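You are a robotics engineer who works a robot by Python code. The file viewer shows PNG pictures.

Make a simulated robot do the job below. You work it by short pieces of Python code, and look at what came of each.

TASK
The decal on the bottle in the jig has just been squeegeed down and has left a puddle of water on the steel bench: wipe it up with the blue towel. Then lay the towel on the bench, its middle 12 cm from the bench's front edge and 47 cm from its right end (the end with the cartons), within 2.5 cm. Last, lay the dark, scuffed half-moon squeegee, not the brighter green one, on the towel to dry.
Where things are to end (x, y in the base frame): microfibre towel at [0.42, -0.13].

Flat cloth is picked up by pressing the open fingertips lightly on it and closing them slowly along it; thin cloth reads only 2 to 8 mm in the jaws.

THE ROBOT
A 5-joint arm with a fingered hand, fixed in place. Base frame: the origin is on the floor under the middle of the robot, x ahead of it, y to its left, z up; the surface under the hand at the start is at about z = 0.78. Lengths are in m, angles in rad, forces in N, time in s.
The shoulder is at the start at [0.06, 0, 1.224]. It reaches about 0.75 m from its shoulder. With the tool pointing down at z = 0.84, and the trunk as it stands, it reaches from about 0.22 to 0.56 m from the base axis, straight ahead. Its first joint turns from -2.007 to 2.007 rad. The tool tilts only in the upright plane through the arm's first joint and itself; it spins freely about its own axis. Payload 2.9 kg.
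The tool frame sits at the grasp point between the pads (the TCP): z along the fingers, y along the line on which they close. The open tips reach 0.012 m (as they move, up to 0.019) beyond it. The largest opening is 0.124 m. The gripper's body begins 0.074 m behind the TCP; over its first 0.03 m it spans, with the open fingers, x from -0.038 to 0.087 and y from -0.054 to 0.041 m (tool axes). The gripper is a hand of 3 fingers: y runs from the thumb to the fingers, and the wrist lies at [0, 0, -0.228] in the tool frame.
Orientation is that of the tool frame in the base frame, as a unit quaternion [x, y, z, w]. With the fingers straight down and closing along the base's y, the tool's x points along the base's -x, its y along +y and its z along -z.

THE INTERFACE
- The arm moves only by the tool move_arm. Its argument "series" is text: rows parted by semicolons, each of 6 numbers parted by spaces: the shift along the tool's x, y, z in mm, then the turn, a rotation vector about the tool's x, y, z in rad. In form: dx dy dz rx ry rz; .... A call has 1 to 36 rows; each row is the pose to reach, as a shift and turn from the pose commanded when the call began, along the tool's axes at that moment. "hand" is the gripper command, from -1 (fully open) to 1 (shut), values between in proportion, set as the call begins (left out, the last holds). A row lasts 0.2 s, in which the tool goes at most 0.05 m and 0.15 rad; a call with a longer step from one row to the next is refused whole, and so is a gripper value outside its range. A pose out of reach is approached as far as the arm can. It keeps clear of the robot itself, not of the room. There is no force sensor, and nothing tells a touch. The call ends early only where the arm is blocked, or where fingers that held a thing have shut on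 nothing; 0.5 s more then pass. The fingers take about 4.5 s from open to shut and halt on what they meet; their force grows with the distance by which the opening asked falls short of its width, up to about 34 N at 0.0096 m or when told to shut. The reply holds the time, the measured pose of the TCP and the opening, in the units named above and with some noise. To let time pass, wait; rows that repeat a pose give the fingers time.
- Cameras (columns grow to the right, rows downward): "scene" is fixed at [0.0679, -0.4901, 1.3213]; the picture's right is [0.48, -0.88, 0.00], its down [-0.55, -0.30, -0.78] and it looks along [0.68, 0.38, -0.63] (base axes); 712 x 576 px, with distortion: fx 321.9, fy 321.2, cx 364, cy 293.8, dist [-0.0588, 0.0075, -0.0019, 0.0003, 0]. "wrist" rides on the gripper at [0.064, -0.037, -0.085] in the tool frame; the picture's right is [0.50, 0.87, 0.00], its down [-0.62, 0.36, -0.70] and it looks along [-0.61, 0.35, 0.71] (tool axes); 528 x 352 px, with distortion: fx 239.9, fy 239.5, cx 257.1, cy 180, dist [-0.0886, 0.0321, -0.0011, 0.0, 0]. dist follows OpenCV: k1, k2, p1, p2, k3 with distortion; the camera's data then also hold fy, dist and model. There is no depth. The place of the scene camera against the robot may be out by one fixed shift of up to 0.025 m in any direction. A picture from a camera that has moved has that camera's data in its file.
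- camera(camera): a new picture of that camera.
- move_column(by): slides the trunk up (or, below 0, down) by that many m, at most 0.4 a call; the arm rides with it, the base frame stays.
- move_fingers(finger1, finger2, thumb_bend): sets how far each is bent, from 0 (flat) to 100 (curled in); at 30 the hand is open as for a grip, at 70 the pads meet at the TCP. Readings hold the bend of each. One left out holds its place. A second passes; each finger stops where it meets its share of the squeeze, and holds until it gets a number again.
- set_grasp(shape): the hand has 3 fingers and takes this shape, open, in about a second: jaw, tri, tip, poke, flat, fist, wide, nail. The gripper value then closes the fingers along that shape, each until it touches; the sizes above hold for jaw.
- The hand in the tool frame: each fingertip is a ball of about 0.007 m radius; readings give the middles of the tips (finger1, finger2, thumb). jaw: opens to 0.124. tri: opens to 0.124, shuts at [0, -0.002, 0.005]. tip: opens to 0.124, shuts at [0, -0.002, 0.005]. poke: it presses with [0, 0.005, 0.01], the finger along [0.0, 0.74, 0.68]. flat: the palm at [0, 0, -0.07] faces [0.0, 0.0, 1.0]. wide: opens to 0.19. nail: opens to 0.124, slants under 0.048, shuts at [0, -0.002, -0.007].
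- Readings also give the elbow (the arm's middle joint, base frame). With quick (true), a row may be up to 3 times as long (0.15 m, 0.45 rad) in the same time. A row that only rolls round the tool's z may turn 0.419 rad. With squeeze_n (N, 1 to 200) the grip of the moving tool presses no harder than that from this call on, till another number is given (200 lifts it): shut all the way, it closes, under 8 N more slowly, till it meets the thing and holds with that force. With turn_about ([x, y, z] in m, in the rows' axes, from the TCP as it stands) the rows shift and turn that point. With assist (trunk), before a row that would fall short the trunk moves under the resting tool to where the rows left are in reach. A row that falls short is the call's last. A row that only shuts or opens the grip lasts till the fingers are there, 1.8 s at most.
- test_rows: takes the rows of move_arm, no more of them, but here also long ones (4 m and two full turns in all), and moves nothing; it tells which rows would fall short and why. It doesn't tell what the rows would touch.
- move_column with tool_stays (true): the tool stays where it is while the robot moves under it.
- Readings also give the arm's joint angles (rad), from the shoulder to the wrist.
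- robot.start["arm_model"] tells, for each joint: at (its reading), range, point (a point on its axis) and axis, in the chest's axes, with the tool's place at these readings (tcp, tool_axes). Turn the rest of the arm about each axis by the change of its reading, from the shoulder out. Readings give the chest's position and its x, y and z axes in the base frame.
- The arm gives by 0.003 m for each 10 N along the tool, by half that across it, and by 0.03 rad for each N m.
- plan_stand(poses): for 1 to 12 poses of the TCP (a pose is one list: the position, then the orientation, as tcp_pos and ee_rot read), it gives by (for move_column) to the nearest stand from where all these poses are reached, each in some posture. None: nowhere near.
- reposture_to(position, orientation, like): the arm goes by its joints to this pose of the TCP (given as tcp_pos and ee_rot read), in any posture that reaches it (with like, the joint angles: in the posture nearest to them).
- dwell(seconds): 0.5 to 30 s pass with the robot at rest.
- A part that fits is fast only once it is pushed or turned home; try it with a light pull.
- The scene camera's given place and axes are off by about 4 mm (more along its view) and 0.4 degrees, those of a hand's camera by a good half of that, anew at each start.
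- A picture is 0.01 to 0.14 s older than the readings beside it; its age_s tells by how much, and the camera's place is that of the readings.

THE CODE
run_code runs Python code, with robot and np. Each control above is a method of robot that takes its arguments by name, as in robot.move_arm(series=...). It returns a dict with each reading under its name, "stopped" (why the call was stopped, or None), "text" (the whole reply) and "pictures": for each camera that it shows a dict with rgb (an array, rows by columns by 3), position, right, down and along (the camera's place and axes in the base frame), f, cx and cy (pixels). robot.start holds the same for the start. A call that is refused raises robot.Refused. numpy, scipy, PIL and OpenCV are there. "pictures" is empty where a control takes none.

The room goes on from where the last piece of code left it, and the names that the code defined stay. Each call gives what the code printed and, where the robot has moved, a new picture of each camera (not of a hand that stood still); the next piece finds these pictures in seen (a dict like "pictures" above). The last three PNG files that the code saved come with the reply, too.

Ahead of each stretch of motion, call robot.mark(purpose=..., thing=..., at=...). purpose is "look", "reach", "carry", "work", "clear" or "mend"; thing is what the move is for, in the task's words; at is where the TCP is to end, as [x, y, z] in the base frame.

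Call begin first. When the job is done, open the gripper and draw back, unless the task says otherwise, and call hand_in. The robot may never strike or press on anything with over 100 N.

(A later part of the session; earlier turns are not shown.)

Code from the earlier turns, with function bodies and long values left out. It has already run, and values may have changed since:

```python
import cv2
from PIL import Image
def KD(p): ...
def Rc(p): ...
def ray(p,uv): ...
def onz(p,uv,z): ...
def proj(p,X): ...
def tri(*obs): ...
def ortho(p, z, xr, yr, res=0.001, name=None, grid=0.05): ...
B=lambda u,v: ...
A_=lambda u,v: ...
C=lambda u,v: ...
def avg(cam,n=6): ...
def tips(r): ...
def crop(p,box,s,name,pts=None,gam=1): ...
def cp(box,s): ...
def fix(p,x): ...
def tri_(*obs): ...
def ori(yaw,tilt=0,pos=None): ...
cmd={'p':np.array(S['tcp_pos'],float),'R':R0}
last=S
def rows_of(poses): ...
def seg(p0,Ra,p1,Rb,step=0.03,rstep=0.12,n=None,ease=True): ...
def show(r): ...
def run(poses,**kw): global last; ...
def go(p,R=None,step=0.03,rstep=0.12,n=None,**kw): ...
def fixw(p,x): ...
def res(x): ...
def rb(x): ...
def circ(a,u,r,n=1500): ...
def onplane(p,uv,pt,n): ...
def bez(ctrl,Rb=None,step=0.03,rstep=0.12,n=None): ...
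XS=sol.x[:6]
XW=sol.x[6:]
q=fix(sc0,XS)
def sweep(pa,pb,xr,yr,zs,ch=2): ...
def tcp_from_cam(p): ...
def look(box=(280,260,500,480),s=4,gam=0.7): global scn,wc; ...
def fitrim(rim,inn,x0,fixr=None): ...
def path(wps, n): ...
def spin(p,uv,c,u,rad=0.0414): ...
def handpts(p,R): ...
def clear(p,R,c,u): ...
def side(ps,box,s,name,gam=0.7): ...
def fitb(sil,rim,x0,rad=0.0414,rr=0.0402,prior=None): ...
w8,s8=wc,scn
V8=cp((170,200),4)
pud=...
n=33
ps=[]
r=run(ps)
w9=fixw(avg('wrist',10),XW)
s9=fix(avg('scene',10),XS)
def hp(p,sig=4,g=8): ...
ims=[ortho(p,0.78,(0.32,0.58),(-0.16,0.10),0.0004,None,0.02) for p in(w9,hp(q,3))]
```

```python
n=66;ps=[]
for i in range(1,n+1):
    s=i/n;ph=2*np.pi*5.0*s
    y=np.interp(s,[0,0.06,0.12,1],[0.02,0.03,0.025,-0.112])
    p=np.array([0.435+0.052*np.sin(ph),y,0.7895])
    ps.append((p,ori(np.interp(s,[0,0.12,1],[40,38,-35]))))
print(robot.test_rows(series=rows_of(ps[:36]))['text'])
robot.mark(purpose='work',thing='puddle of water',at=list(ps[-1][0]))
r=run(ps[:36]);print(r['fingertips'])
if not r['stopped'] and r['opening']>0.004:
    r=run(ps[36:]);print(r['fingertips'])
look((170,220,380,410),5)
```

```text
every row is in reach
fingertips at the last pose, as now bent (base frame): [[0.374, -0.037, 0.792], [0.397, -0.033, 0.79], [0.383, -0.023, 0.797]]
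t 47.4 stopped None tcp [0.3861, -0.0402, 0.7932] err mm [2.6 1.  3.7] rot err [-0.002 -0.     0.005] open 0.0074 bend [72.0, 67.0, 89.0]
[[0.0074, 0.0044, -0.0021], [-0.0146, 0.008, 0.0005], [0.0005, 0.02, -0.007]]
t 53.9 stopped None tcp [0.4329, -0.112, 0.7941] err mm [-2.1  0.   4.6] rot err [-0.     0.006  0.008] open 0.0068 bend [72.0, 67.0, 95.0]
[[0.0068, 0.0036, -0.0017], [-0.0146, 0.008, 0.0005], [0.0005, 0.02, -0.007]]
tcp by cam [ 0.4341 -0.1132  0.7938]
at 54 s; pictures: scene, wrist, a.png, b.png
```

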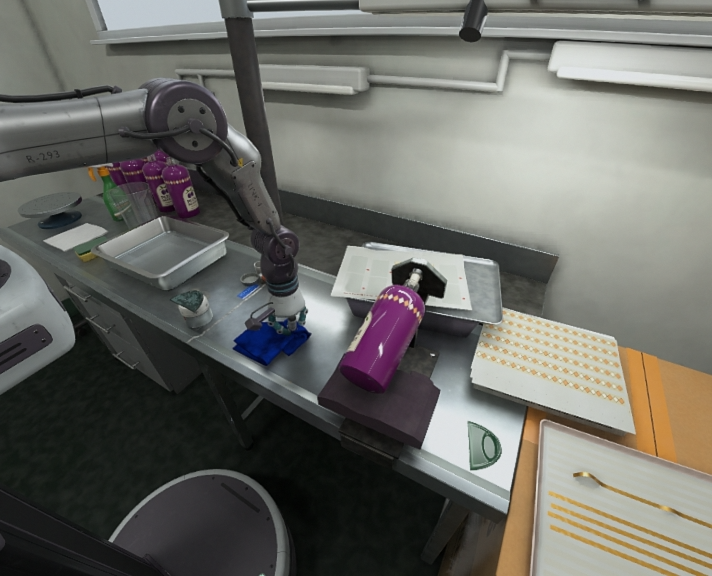

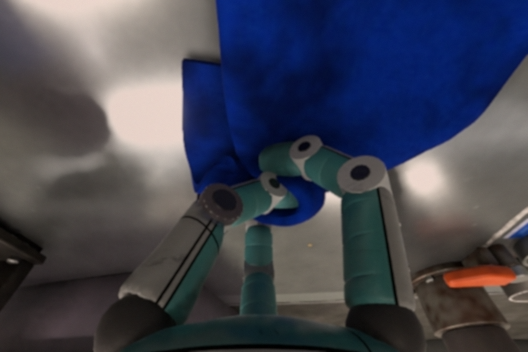

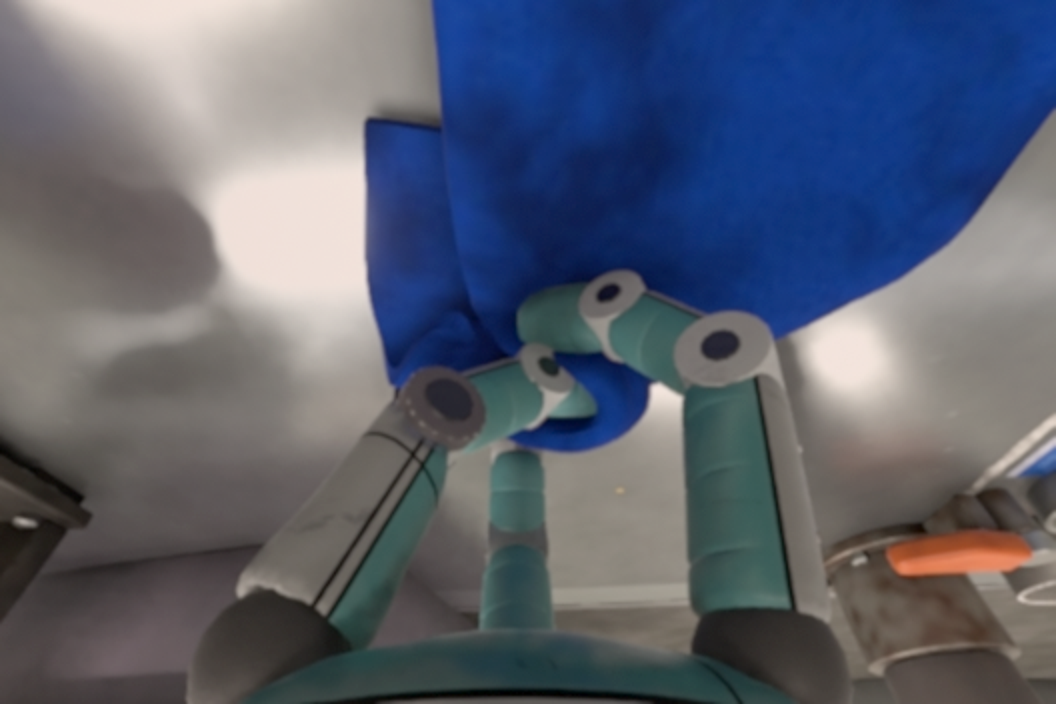

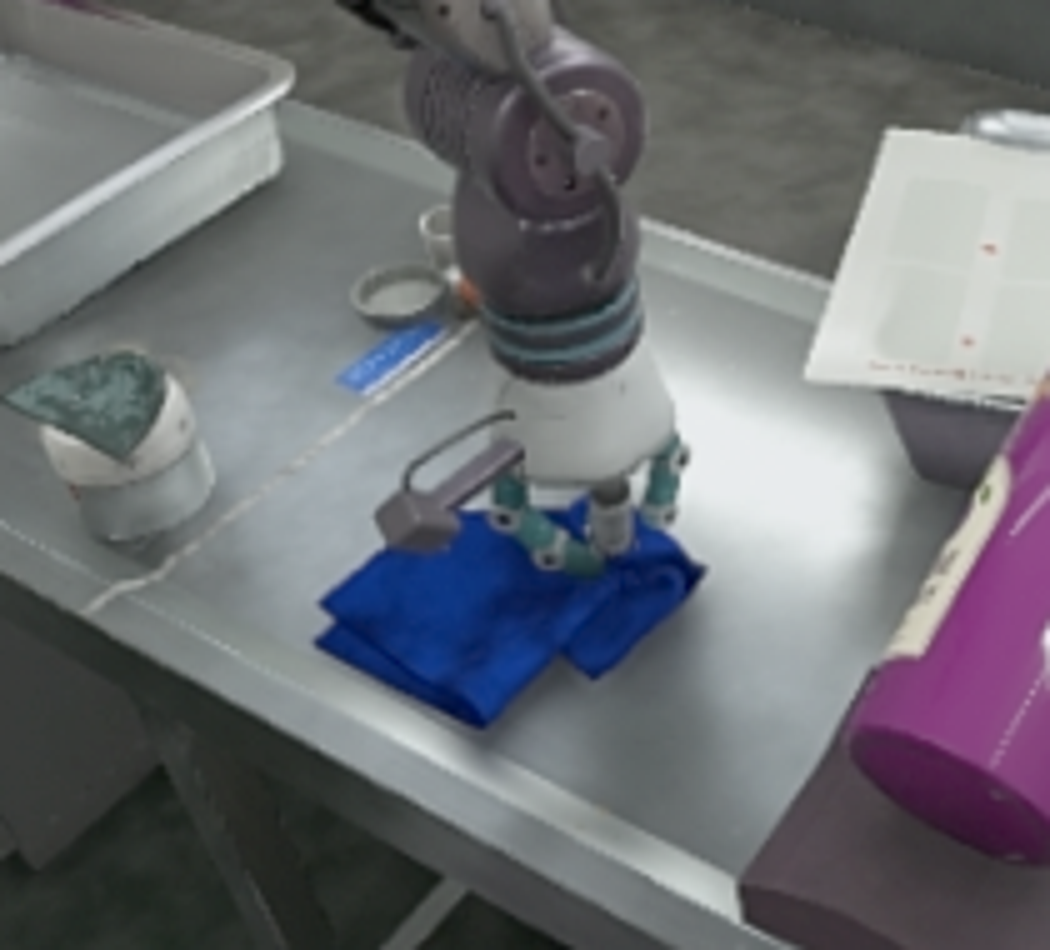

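```python
w10=fixw(avg('wrist',10),XW);s10=fix(avg('scene',10),XS)
ims=[ortho(p,0.78,(0.30,0.56),(-0.18,0.08),0.0004,None,0.02) for p in(hp(w10),hp(s10,2,10))]
Image.fromarray(np.hstack(ims)).save('a.png')
ims=[ortho(p,0.788,(0.30,0.56),(-0.18,0.08),0.0004,None,0.02) for p in(w10,s10)]
Image.fromarray(np.hstack(ims)).save('b.png')
crop(w10,(380,40,528,260),5,'c.png')
```

```text
at 54 s; pictures: a.png, b.png, c.png
```

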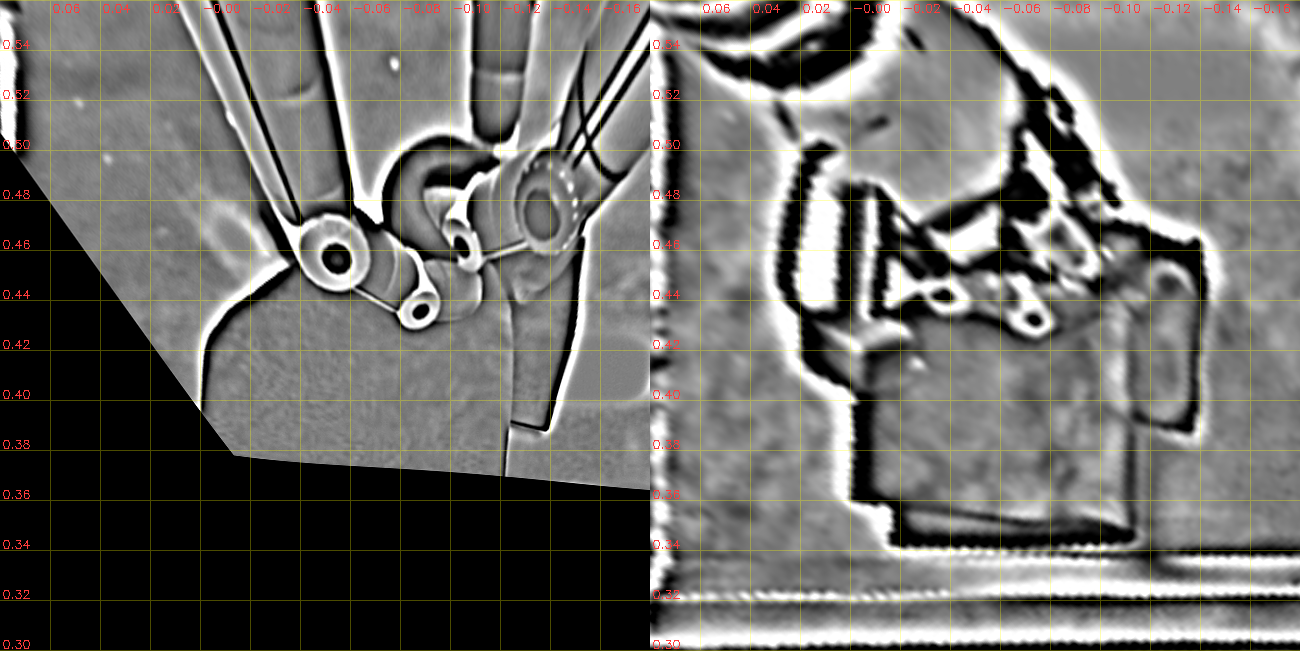

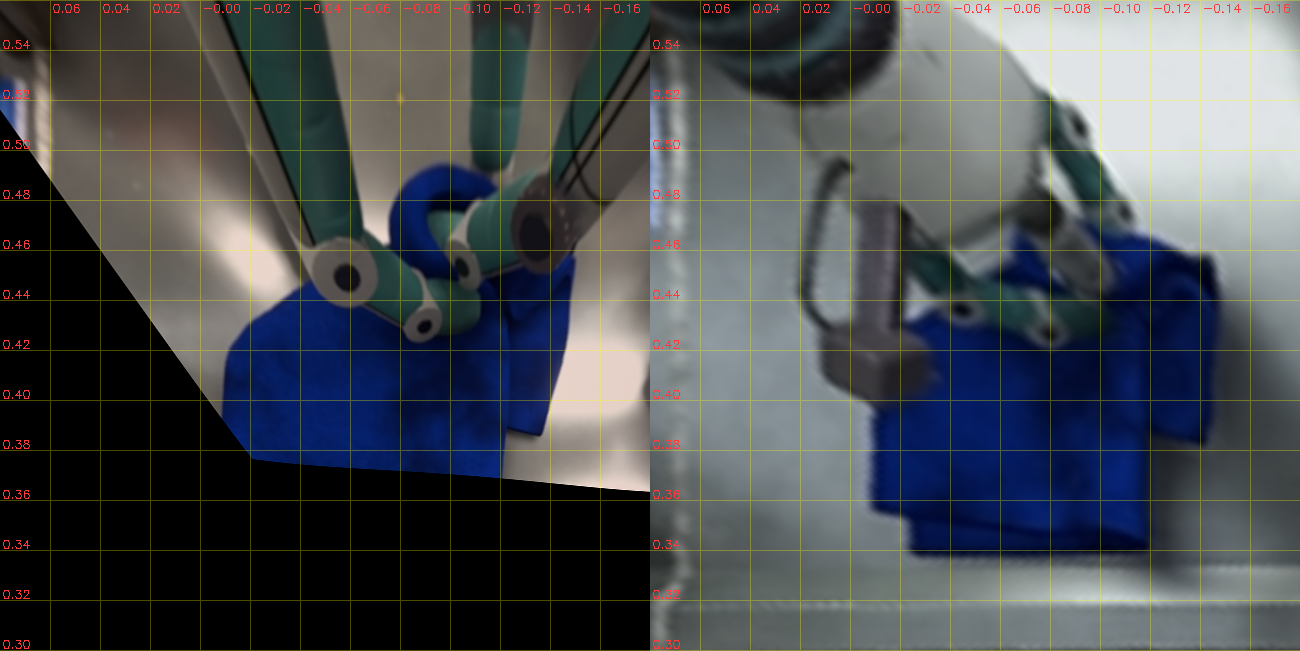

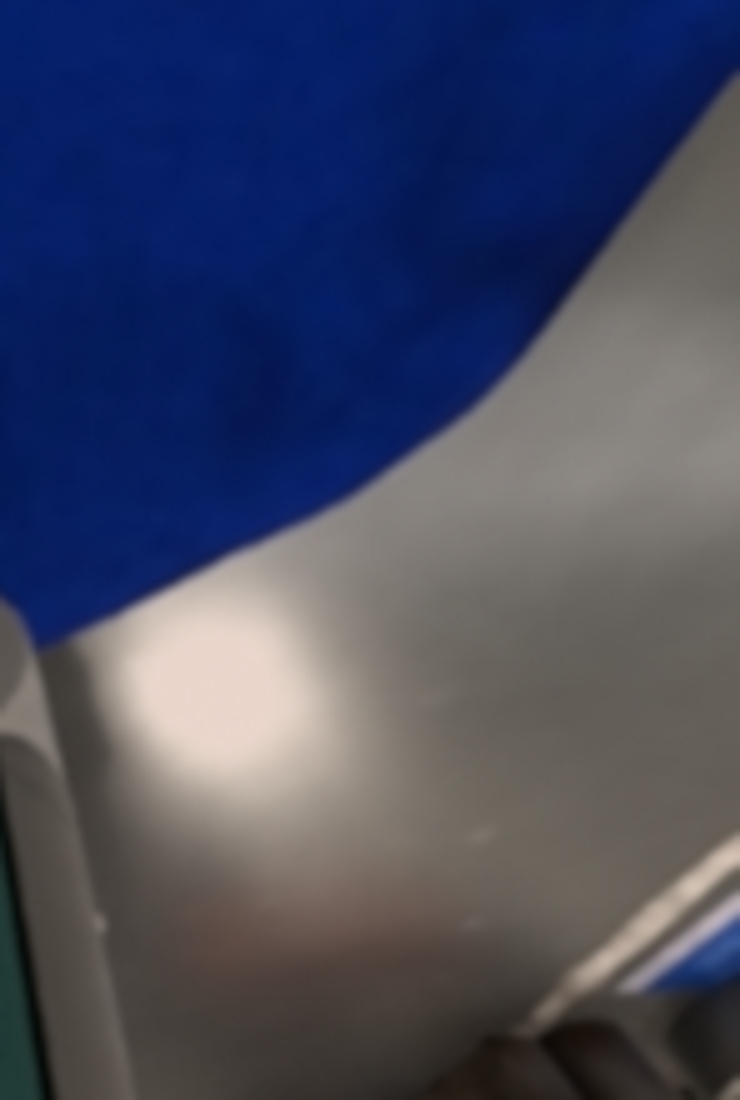

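```python
ps=path([[*cmd['p'],-35,0],[0.452,-0.124,0.7905,-39,0],[0.451,-0.142,0.7915,-45,0],[0.44,-0.161,0.7925,-52,0]],8)
robot.mark(purpose='carry',thing='blue towel',at=list(ps[-1][0]))
r=run(ps);print(r['fingertips'])
w11=fixw(avg('wrist',6),XW);s11=fix(avg('scene',20),XS)
ims=[ortho(p,0.78,(0.30,0.56),(-0.18,0.08),0.0004,None,0.02) for p in(hp(q,2,12),hp(s11,2,12))]
Image.fromarray(np.hstack(ims)).save('a.png')
ims=[ortho(p,0.788,(0.30,0.56),(-0.24,0.02),0.0004,None,0.02) for p in(w11,s11)]
Image.fromarray(np.hstack(ims)).save('b.png')
crop(s11,(210,280,350,390),8,'c.png',None,0.8)
```

```text
t 55.8 stopped None tcp [0.4402, -0.1609, 0.7945] err mm [0.2 0.1 2. ] rot err [0.    0.    0.005] open 0.0063 bend [73.0, 66.0, 90.0]
[[0.0055, 0.0034, -0.0029], [-0.0139, 0.0082, 0.0006], [-0.0003, 0.0209, -0.0078]]
at 56 s; pictures: scene, wrist, a.png, b.png, c.png
```

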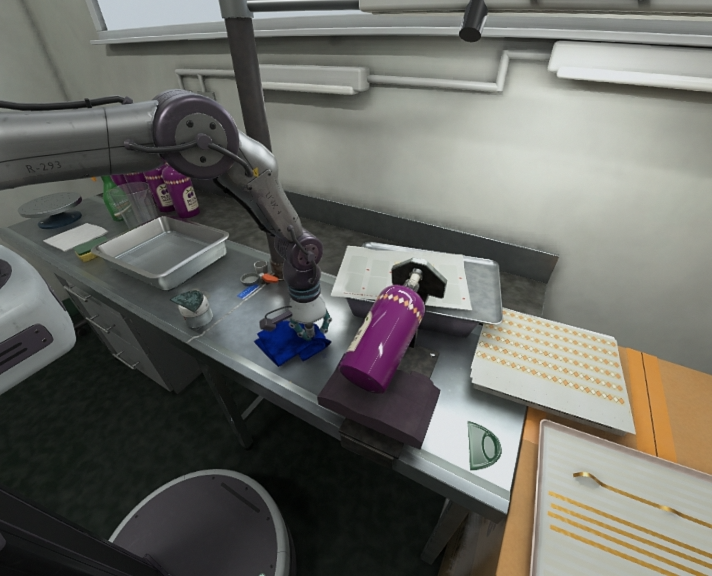

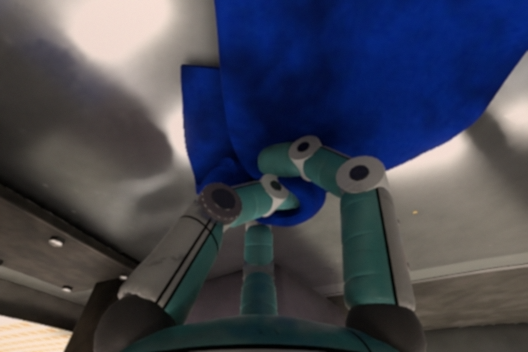

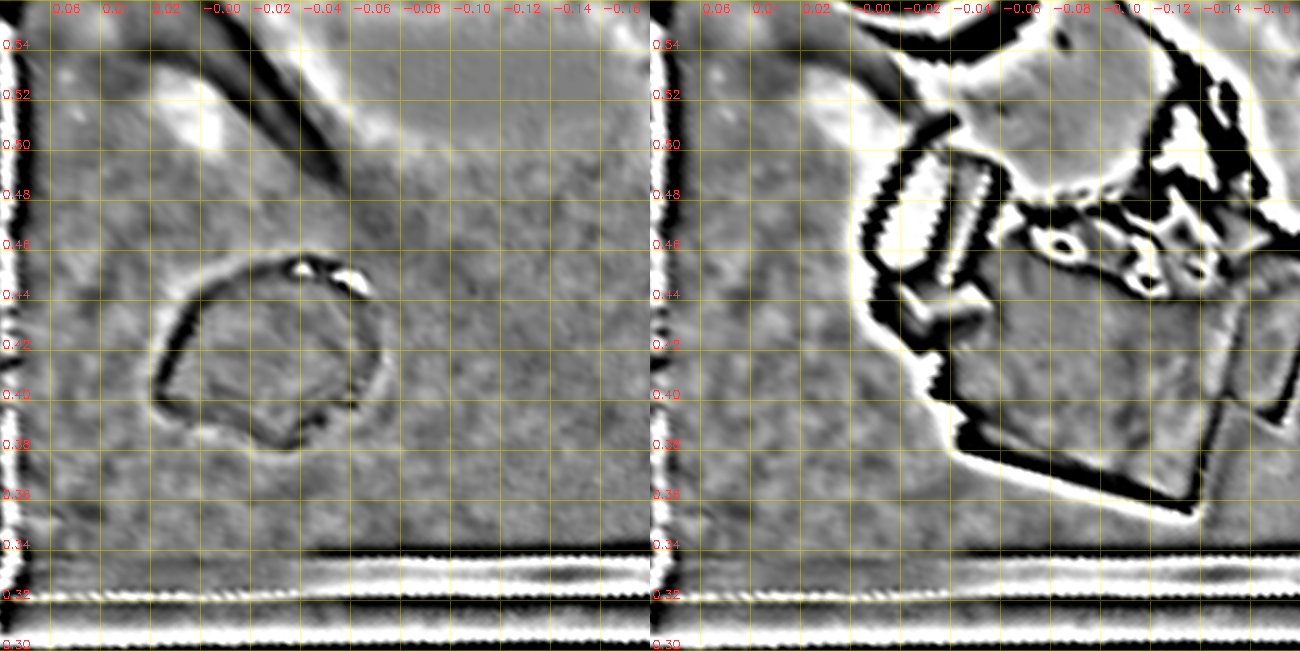

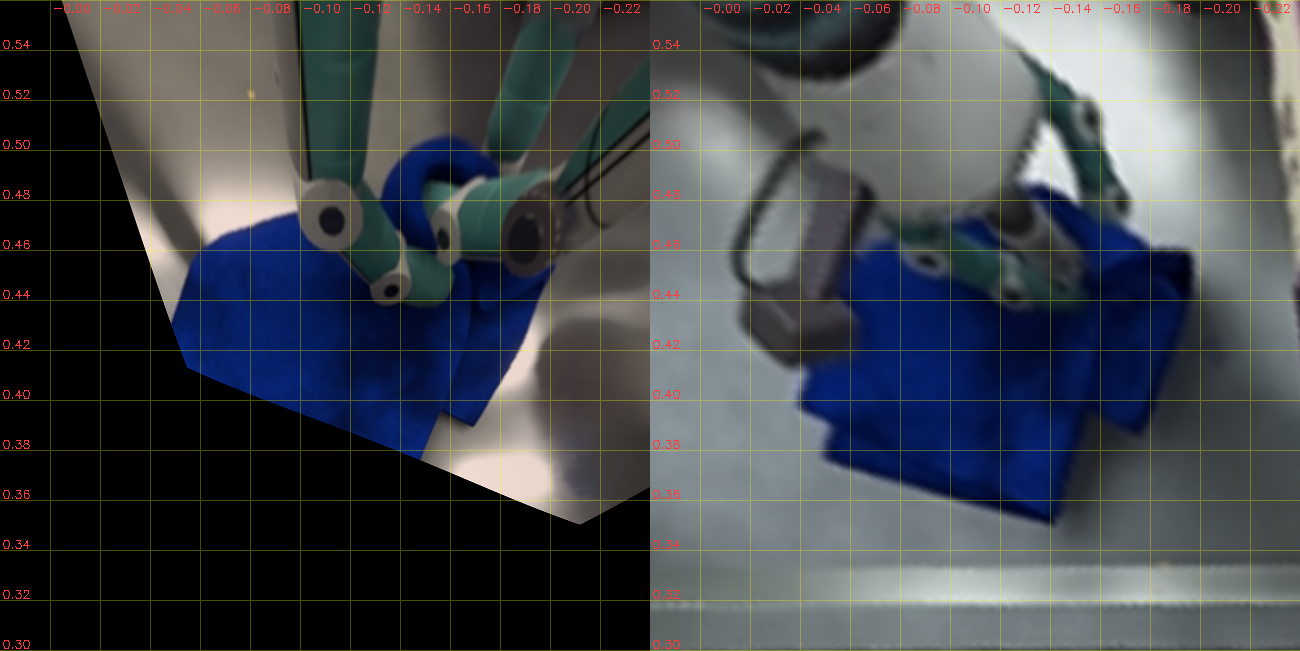

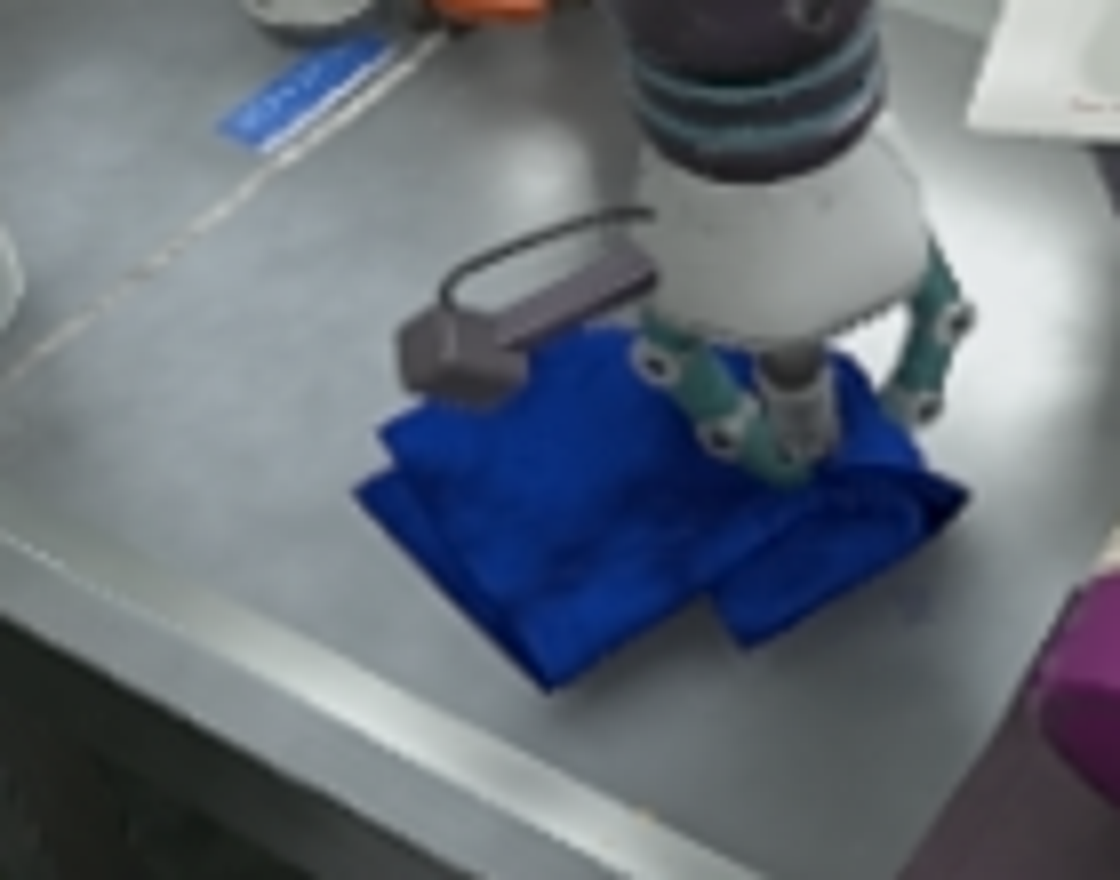

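```python
ps=path([[*cmd['p'],-52,0],[0.437,-0.162,0.7955,-52,0],[0.428,-0.164,0.797,-52,0]],14)
robot.mark(purpose='clear',thing='blue towel',at=list(ps[-1][0]))
r=run(ps,hand=-0.15);print(r['fingertips'])
look((200,250,380,400),6)
ims=[ortho(p,0.788,(0.30,0.56),(-0.26,0.0),0.0004,None,0.02) for p in(wc,scn)]
Image.fromarray(np.hstack(ims)).save('c.png')
```

```text
t 59.8 stopped None tcp [0.4308, -0.1649, 0.7993] err mm [ 2.8 -0.9  2.3] rot err [-0.004 -0.007 -0.001] open 0.0268 bend [69.0, 63.0, 53.0]
[[0.0068, 0.0034, 0.006], [-0.013, 0.0069, 0.0082], [0.0001, -0.0327, 0.0055]]
tcp by cam [ 0.4308 -0.1651  0.7998]
at 60 s; pictures: scene, wrist, a.png, b.png, c.png
```

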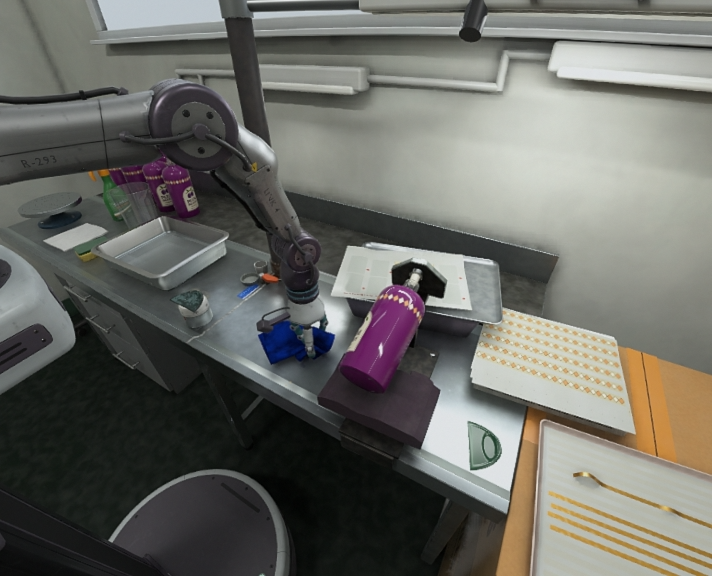

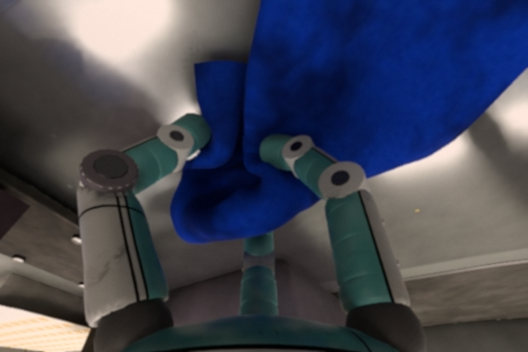

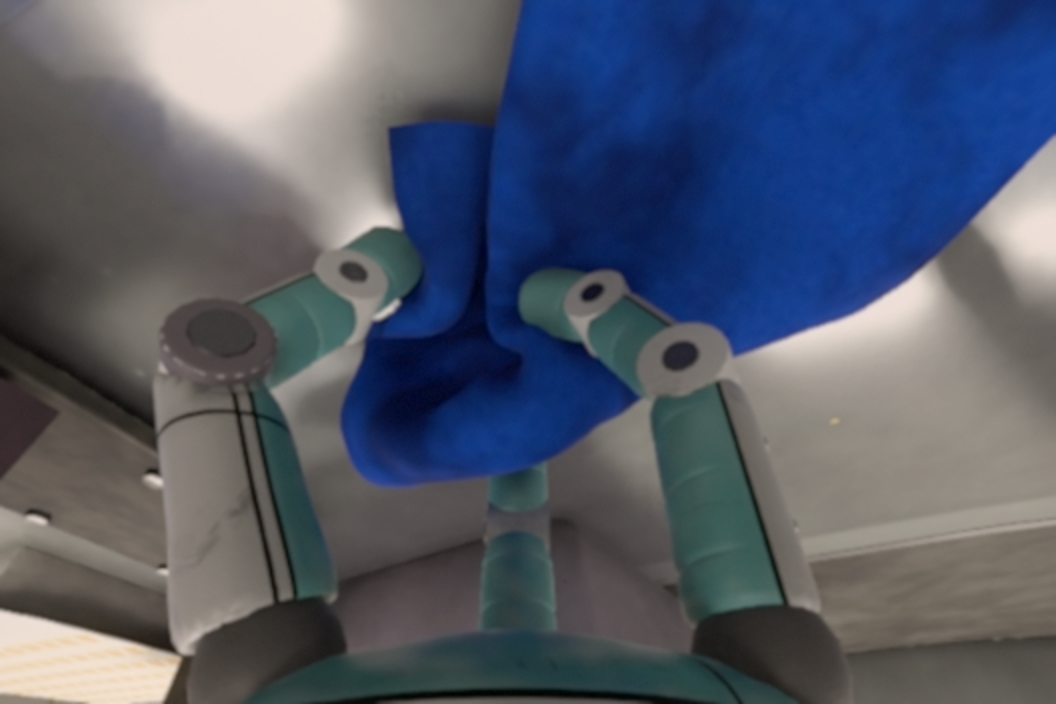

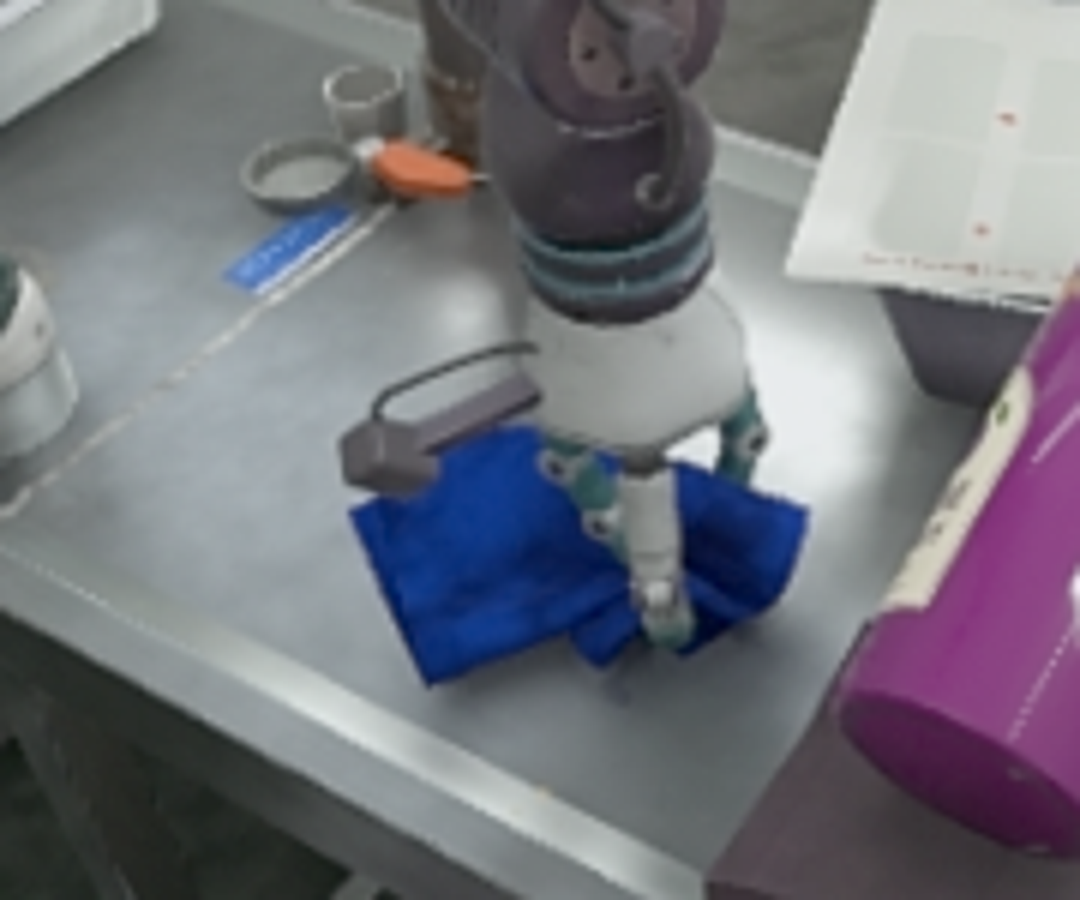

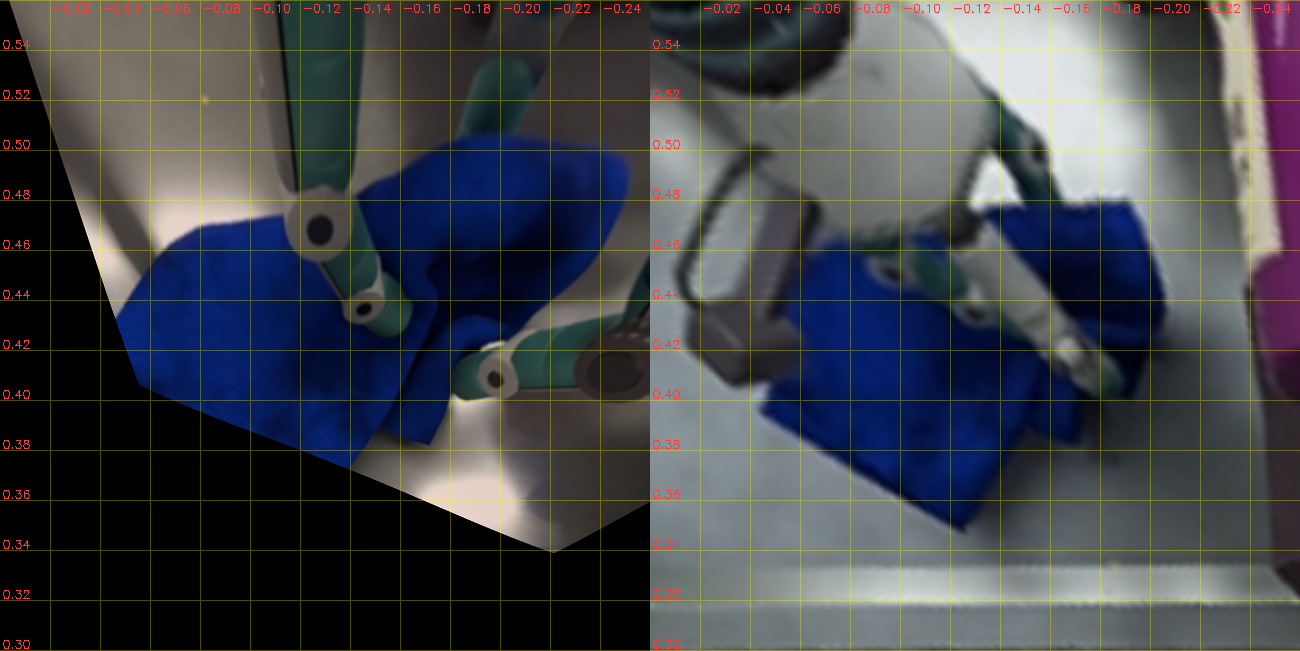

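```python
R=cmd['R']
zs_=[0.800,0.802,0.804,0.806,0.808,0.810,0.813,0.817,0.823,0.832,0.843,0.853,0.86]
ps=[(np.array([0.428-0.012*max(0,(z-0.815)/0.045),-0.164,z]),R) for z in zs_]
robot.mark(purpose='clear',thing='blue towel',at=list(ps[-1][0]))
r=run(ps);print(r['fingertips'])
look((200,230,380,400),6)
ims=[ortho(p,0.788,(0.30,0.56),(-0.26,0.0),0.0004,None,0.02) for p in(wc,scn)]
Image.fromarray(np.hstack(ims)).save('c.png')
```

```text
t 62.9 stopped None tcp [0.4158, -0.1656, 0.8607] err mm [-0.2 -1.6  0.7] rot err [ 0.     0.    -0.001] open 0.0259 bend [68.0, 63.0, 53.0]
[[0.0068, 0.0034, 0.006], [-0.013, 0.0069, 0.0082], [0.0001, -0.0327, 0.0055]]
tcp by cam [ 0.4155 -0.166   0.861 ]
at 64 s; pictures: scene, wrist, a.png, b.png, c.png
```

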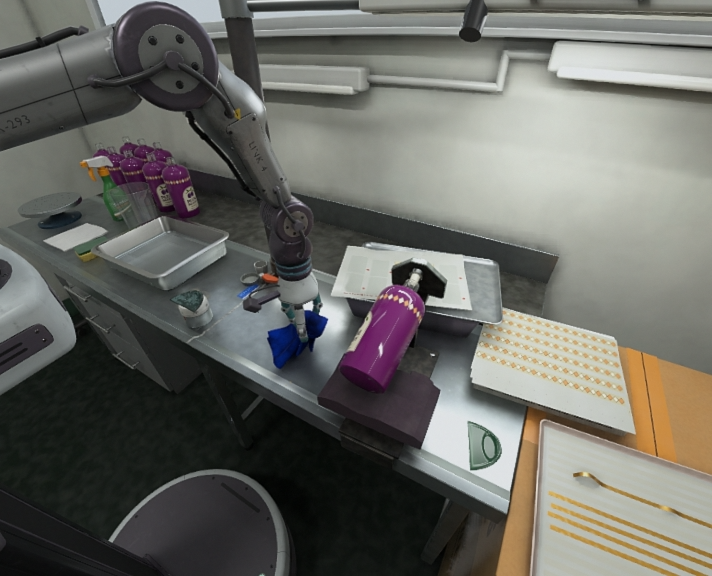

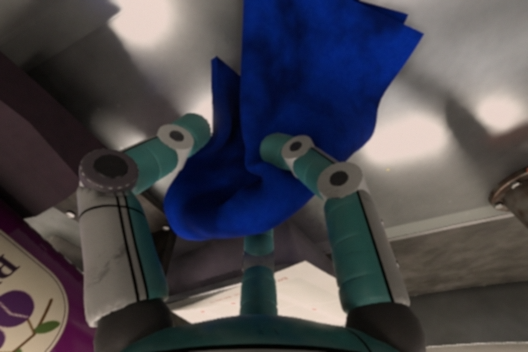

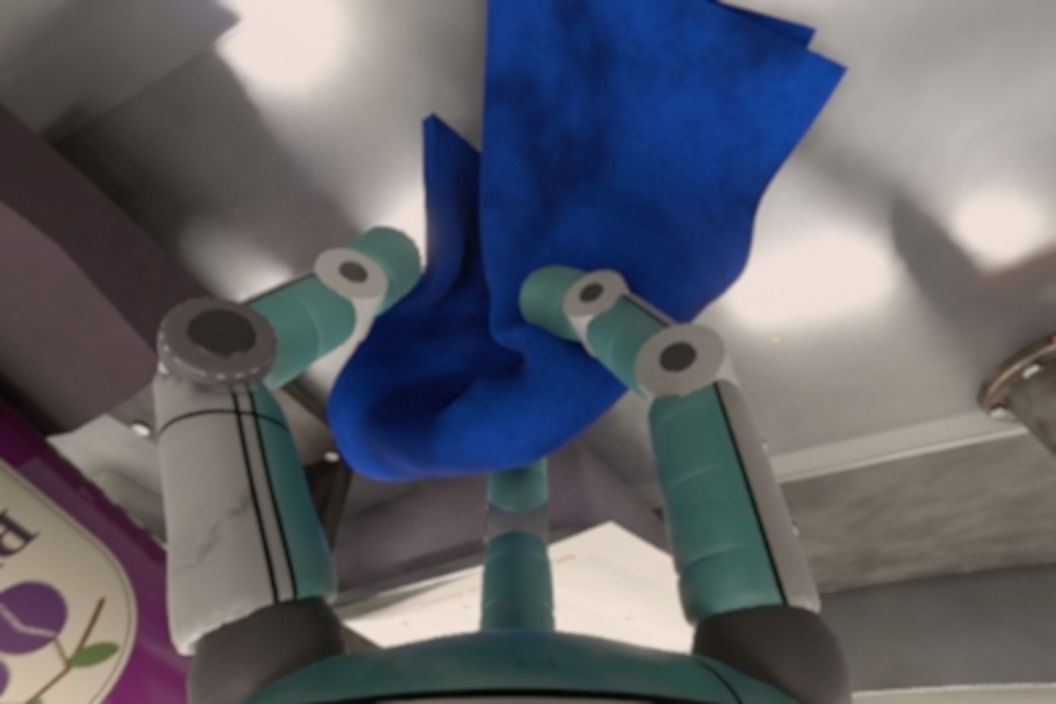

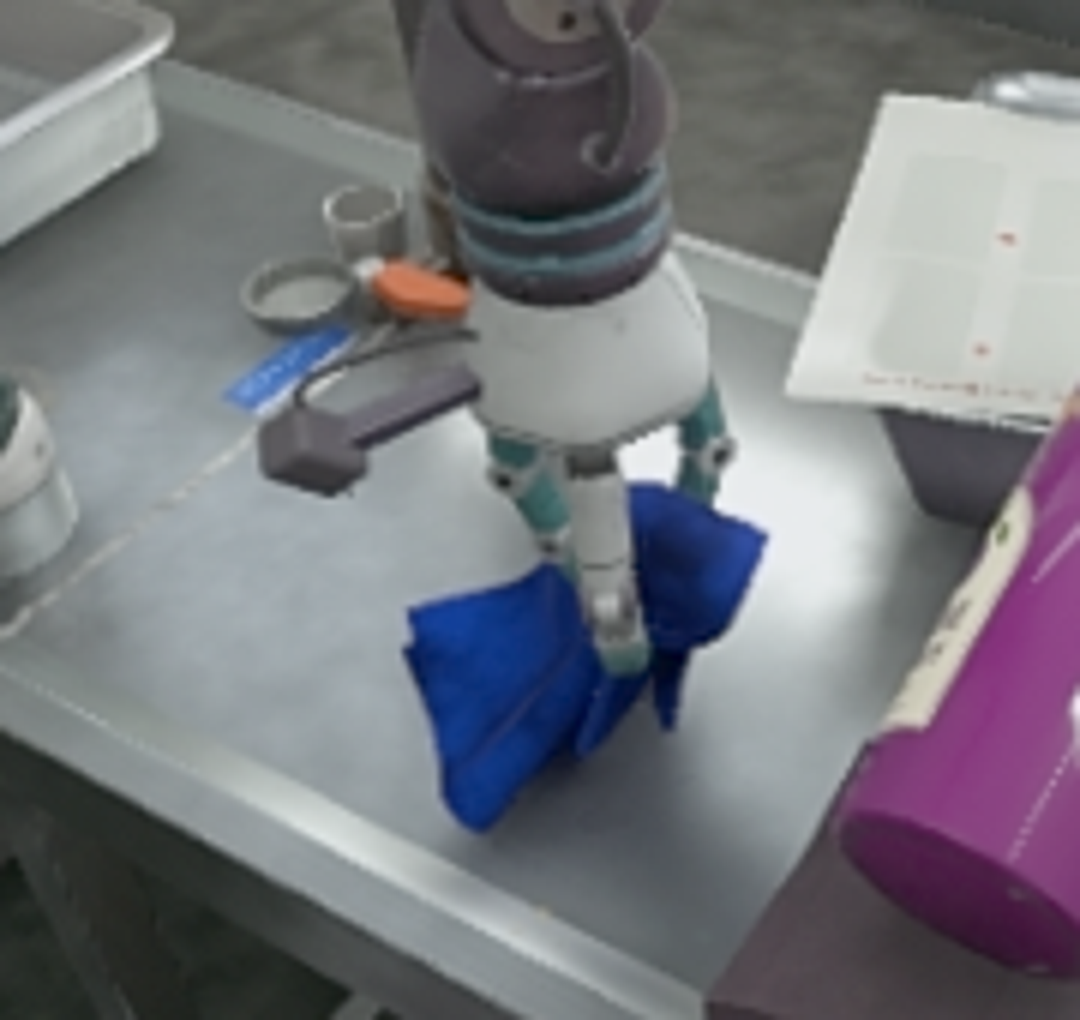

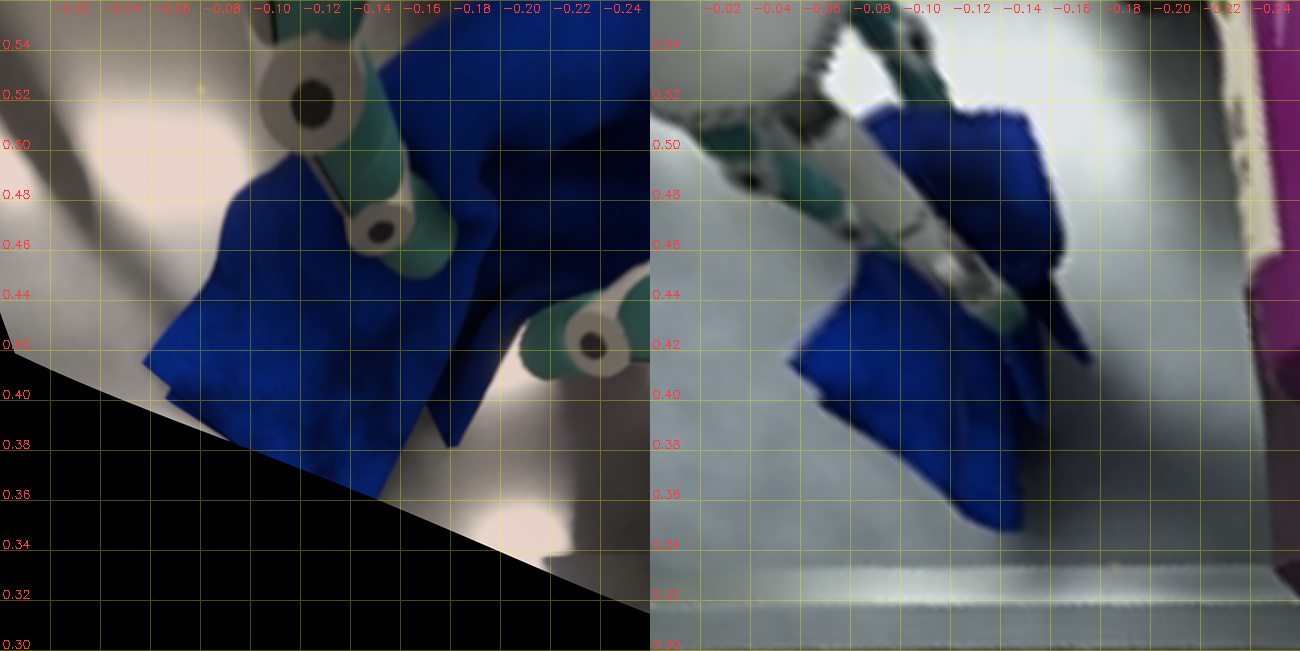

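```python
w12=fixw(avg('wrist',10),XW);s12=fix(avg('scene',16),XS)
ims=[ortho(p,0.78,(0.30,0.56),(-0.20,0.06),0.0004,None,0.02) for p in(hp(w12),hp(s12,2,12))]
Image.fromarray(np.hstack(ims)).save('a.png')
crop(hp(w12),(0,0,528,352),2,'b.png')
print(last['text'])
```

```text
clock: 62.9
tcp_pos: [0.4158, -0.1656, 0.8607]
ee_rot: [0.439, 0.899, 0.0, 0.0]
opening: 0.0259
shape: jaw
bend: [68.0, 63.0, 53.0]
fingertips: [[0.0068, 0.0034, 0.006], [-0.013, 0.0069, 0.0082], [0.0001, -0.0327, 0.0055]]
joint angles: [0.436, 1.222, 0.0, 1.59, 0.0, 0.328, -1.1]
elbow: [0.3196, -0.1202, 1.2941]
joints allow a turn about the tool's z of: [4.014, -1.92]
trunk travel left (down, up): [-0.765, 0.225]
chest position: [0.0007, 0.0002, 1.2235]
chest axes: [[1.0, 0.0, -0.0009], [0.0, 1.0, -0.0003], [0.0009, 0.0003, 1.0]]
at 64 s; pictures: a.png, b.png
```

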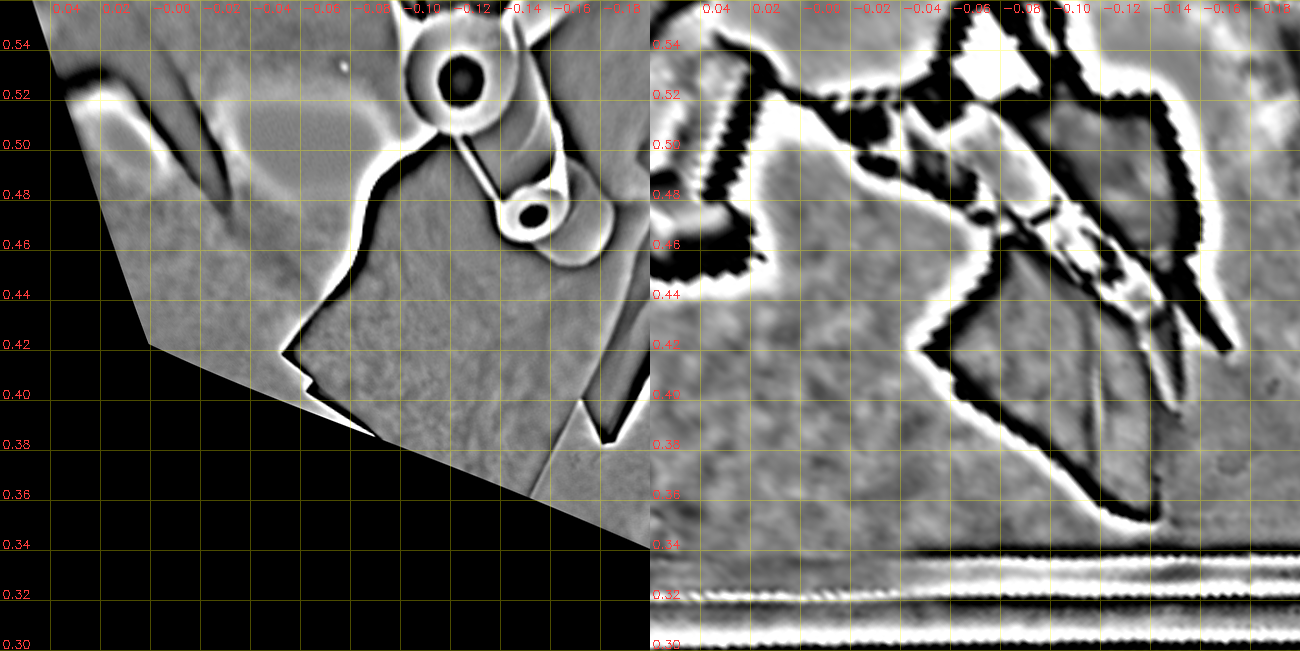

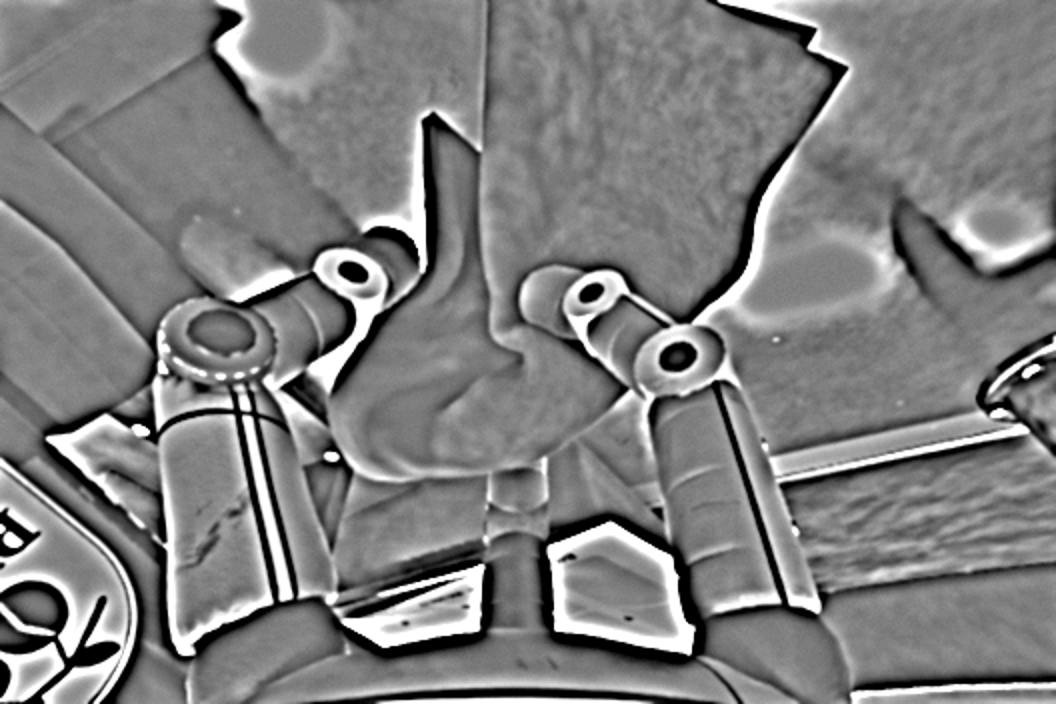

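```python
def stretch(p,box,s,lo=None,hi=None):
    a=p['rgb'][box[1]:box[3],box[0]:box[2]].astype('f4')
    lo=np.percentile(a[...,1],25) if lo is None else lo;hi=np.percentile(a[...,1],85) if hi is None else hi
    a=np.clip((a-lo+15)/(hi-lo+30),0,1)*255
    return cv2.resize(a.astype('u1'),None,fx=s,fy=s,interpolation=cv2.INTER_CUBIC)
box=(275,335,335,385)
Image.fromarray(np.vstack([np.hstack([stretch(p,box,10,70,130) for p in(q,s10)]),np.hstack([stretch(p,box,10,60,120) for p in(s11,s12)])])).save('a.png')
Image.fromarray(stretch(w12,(150,0,260,110),8,90,170)).save('b.png')
```

```text
at 64 s; pictures: a.png, b.png
```

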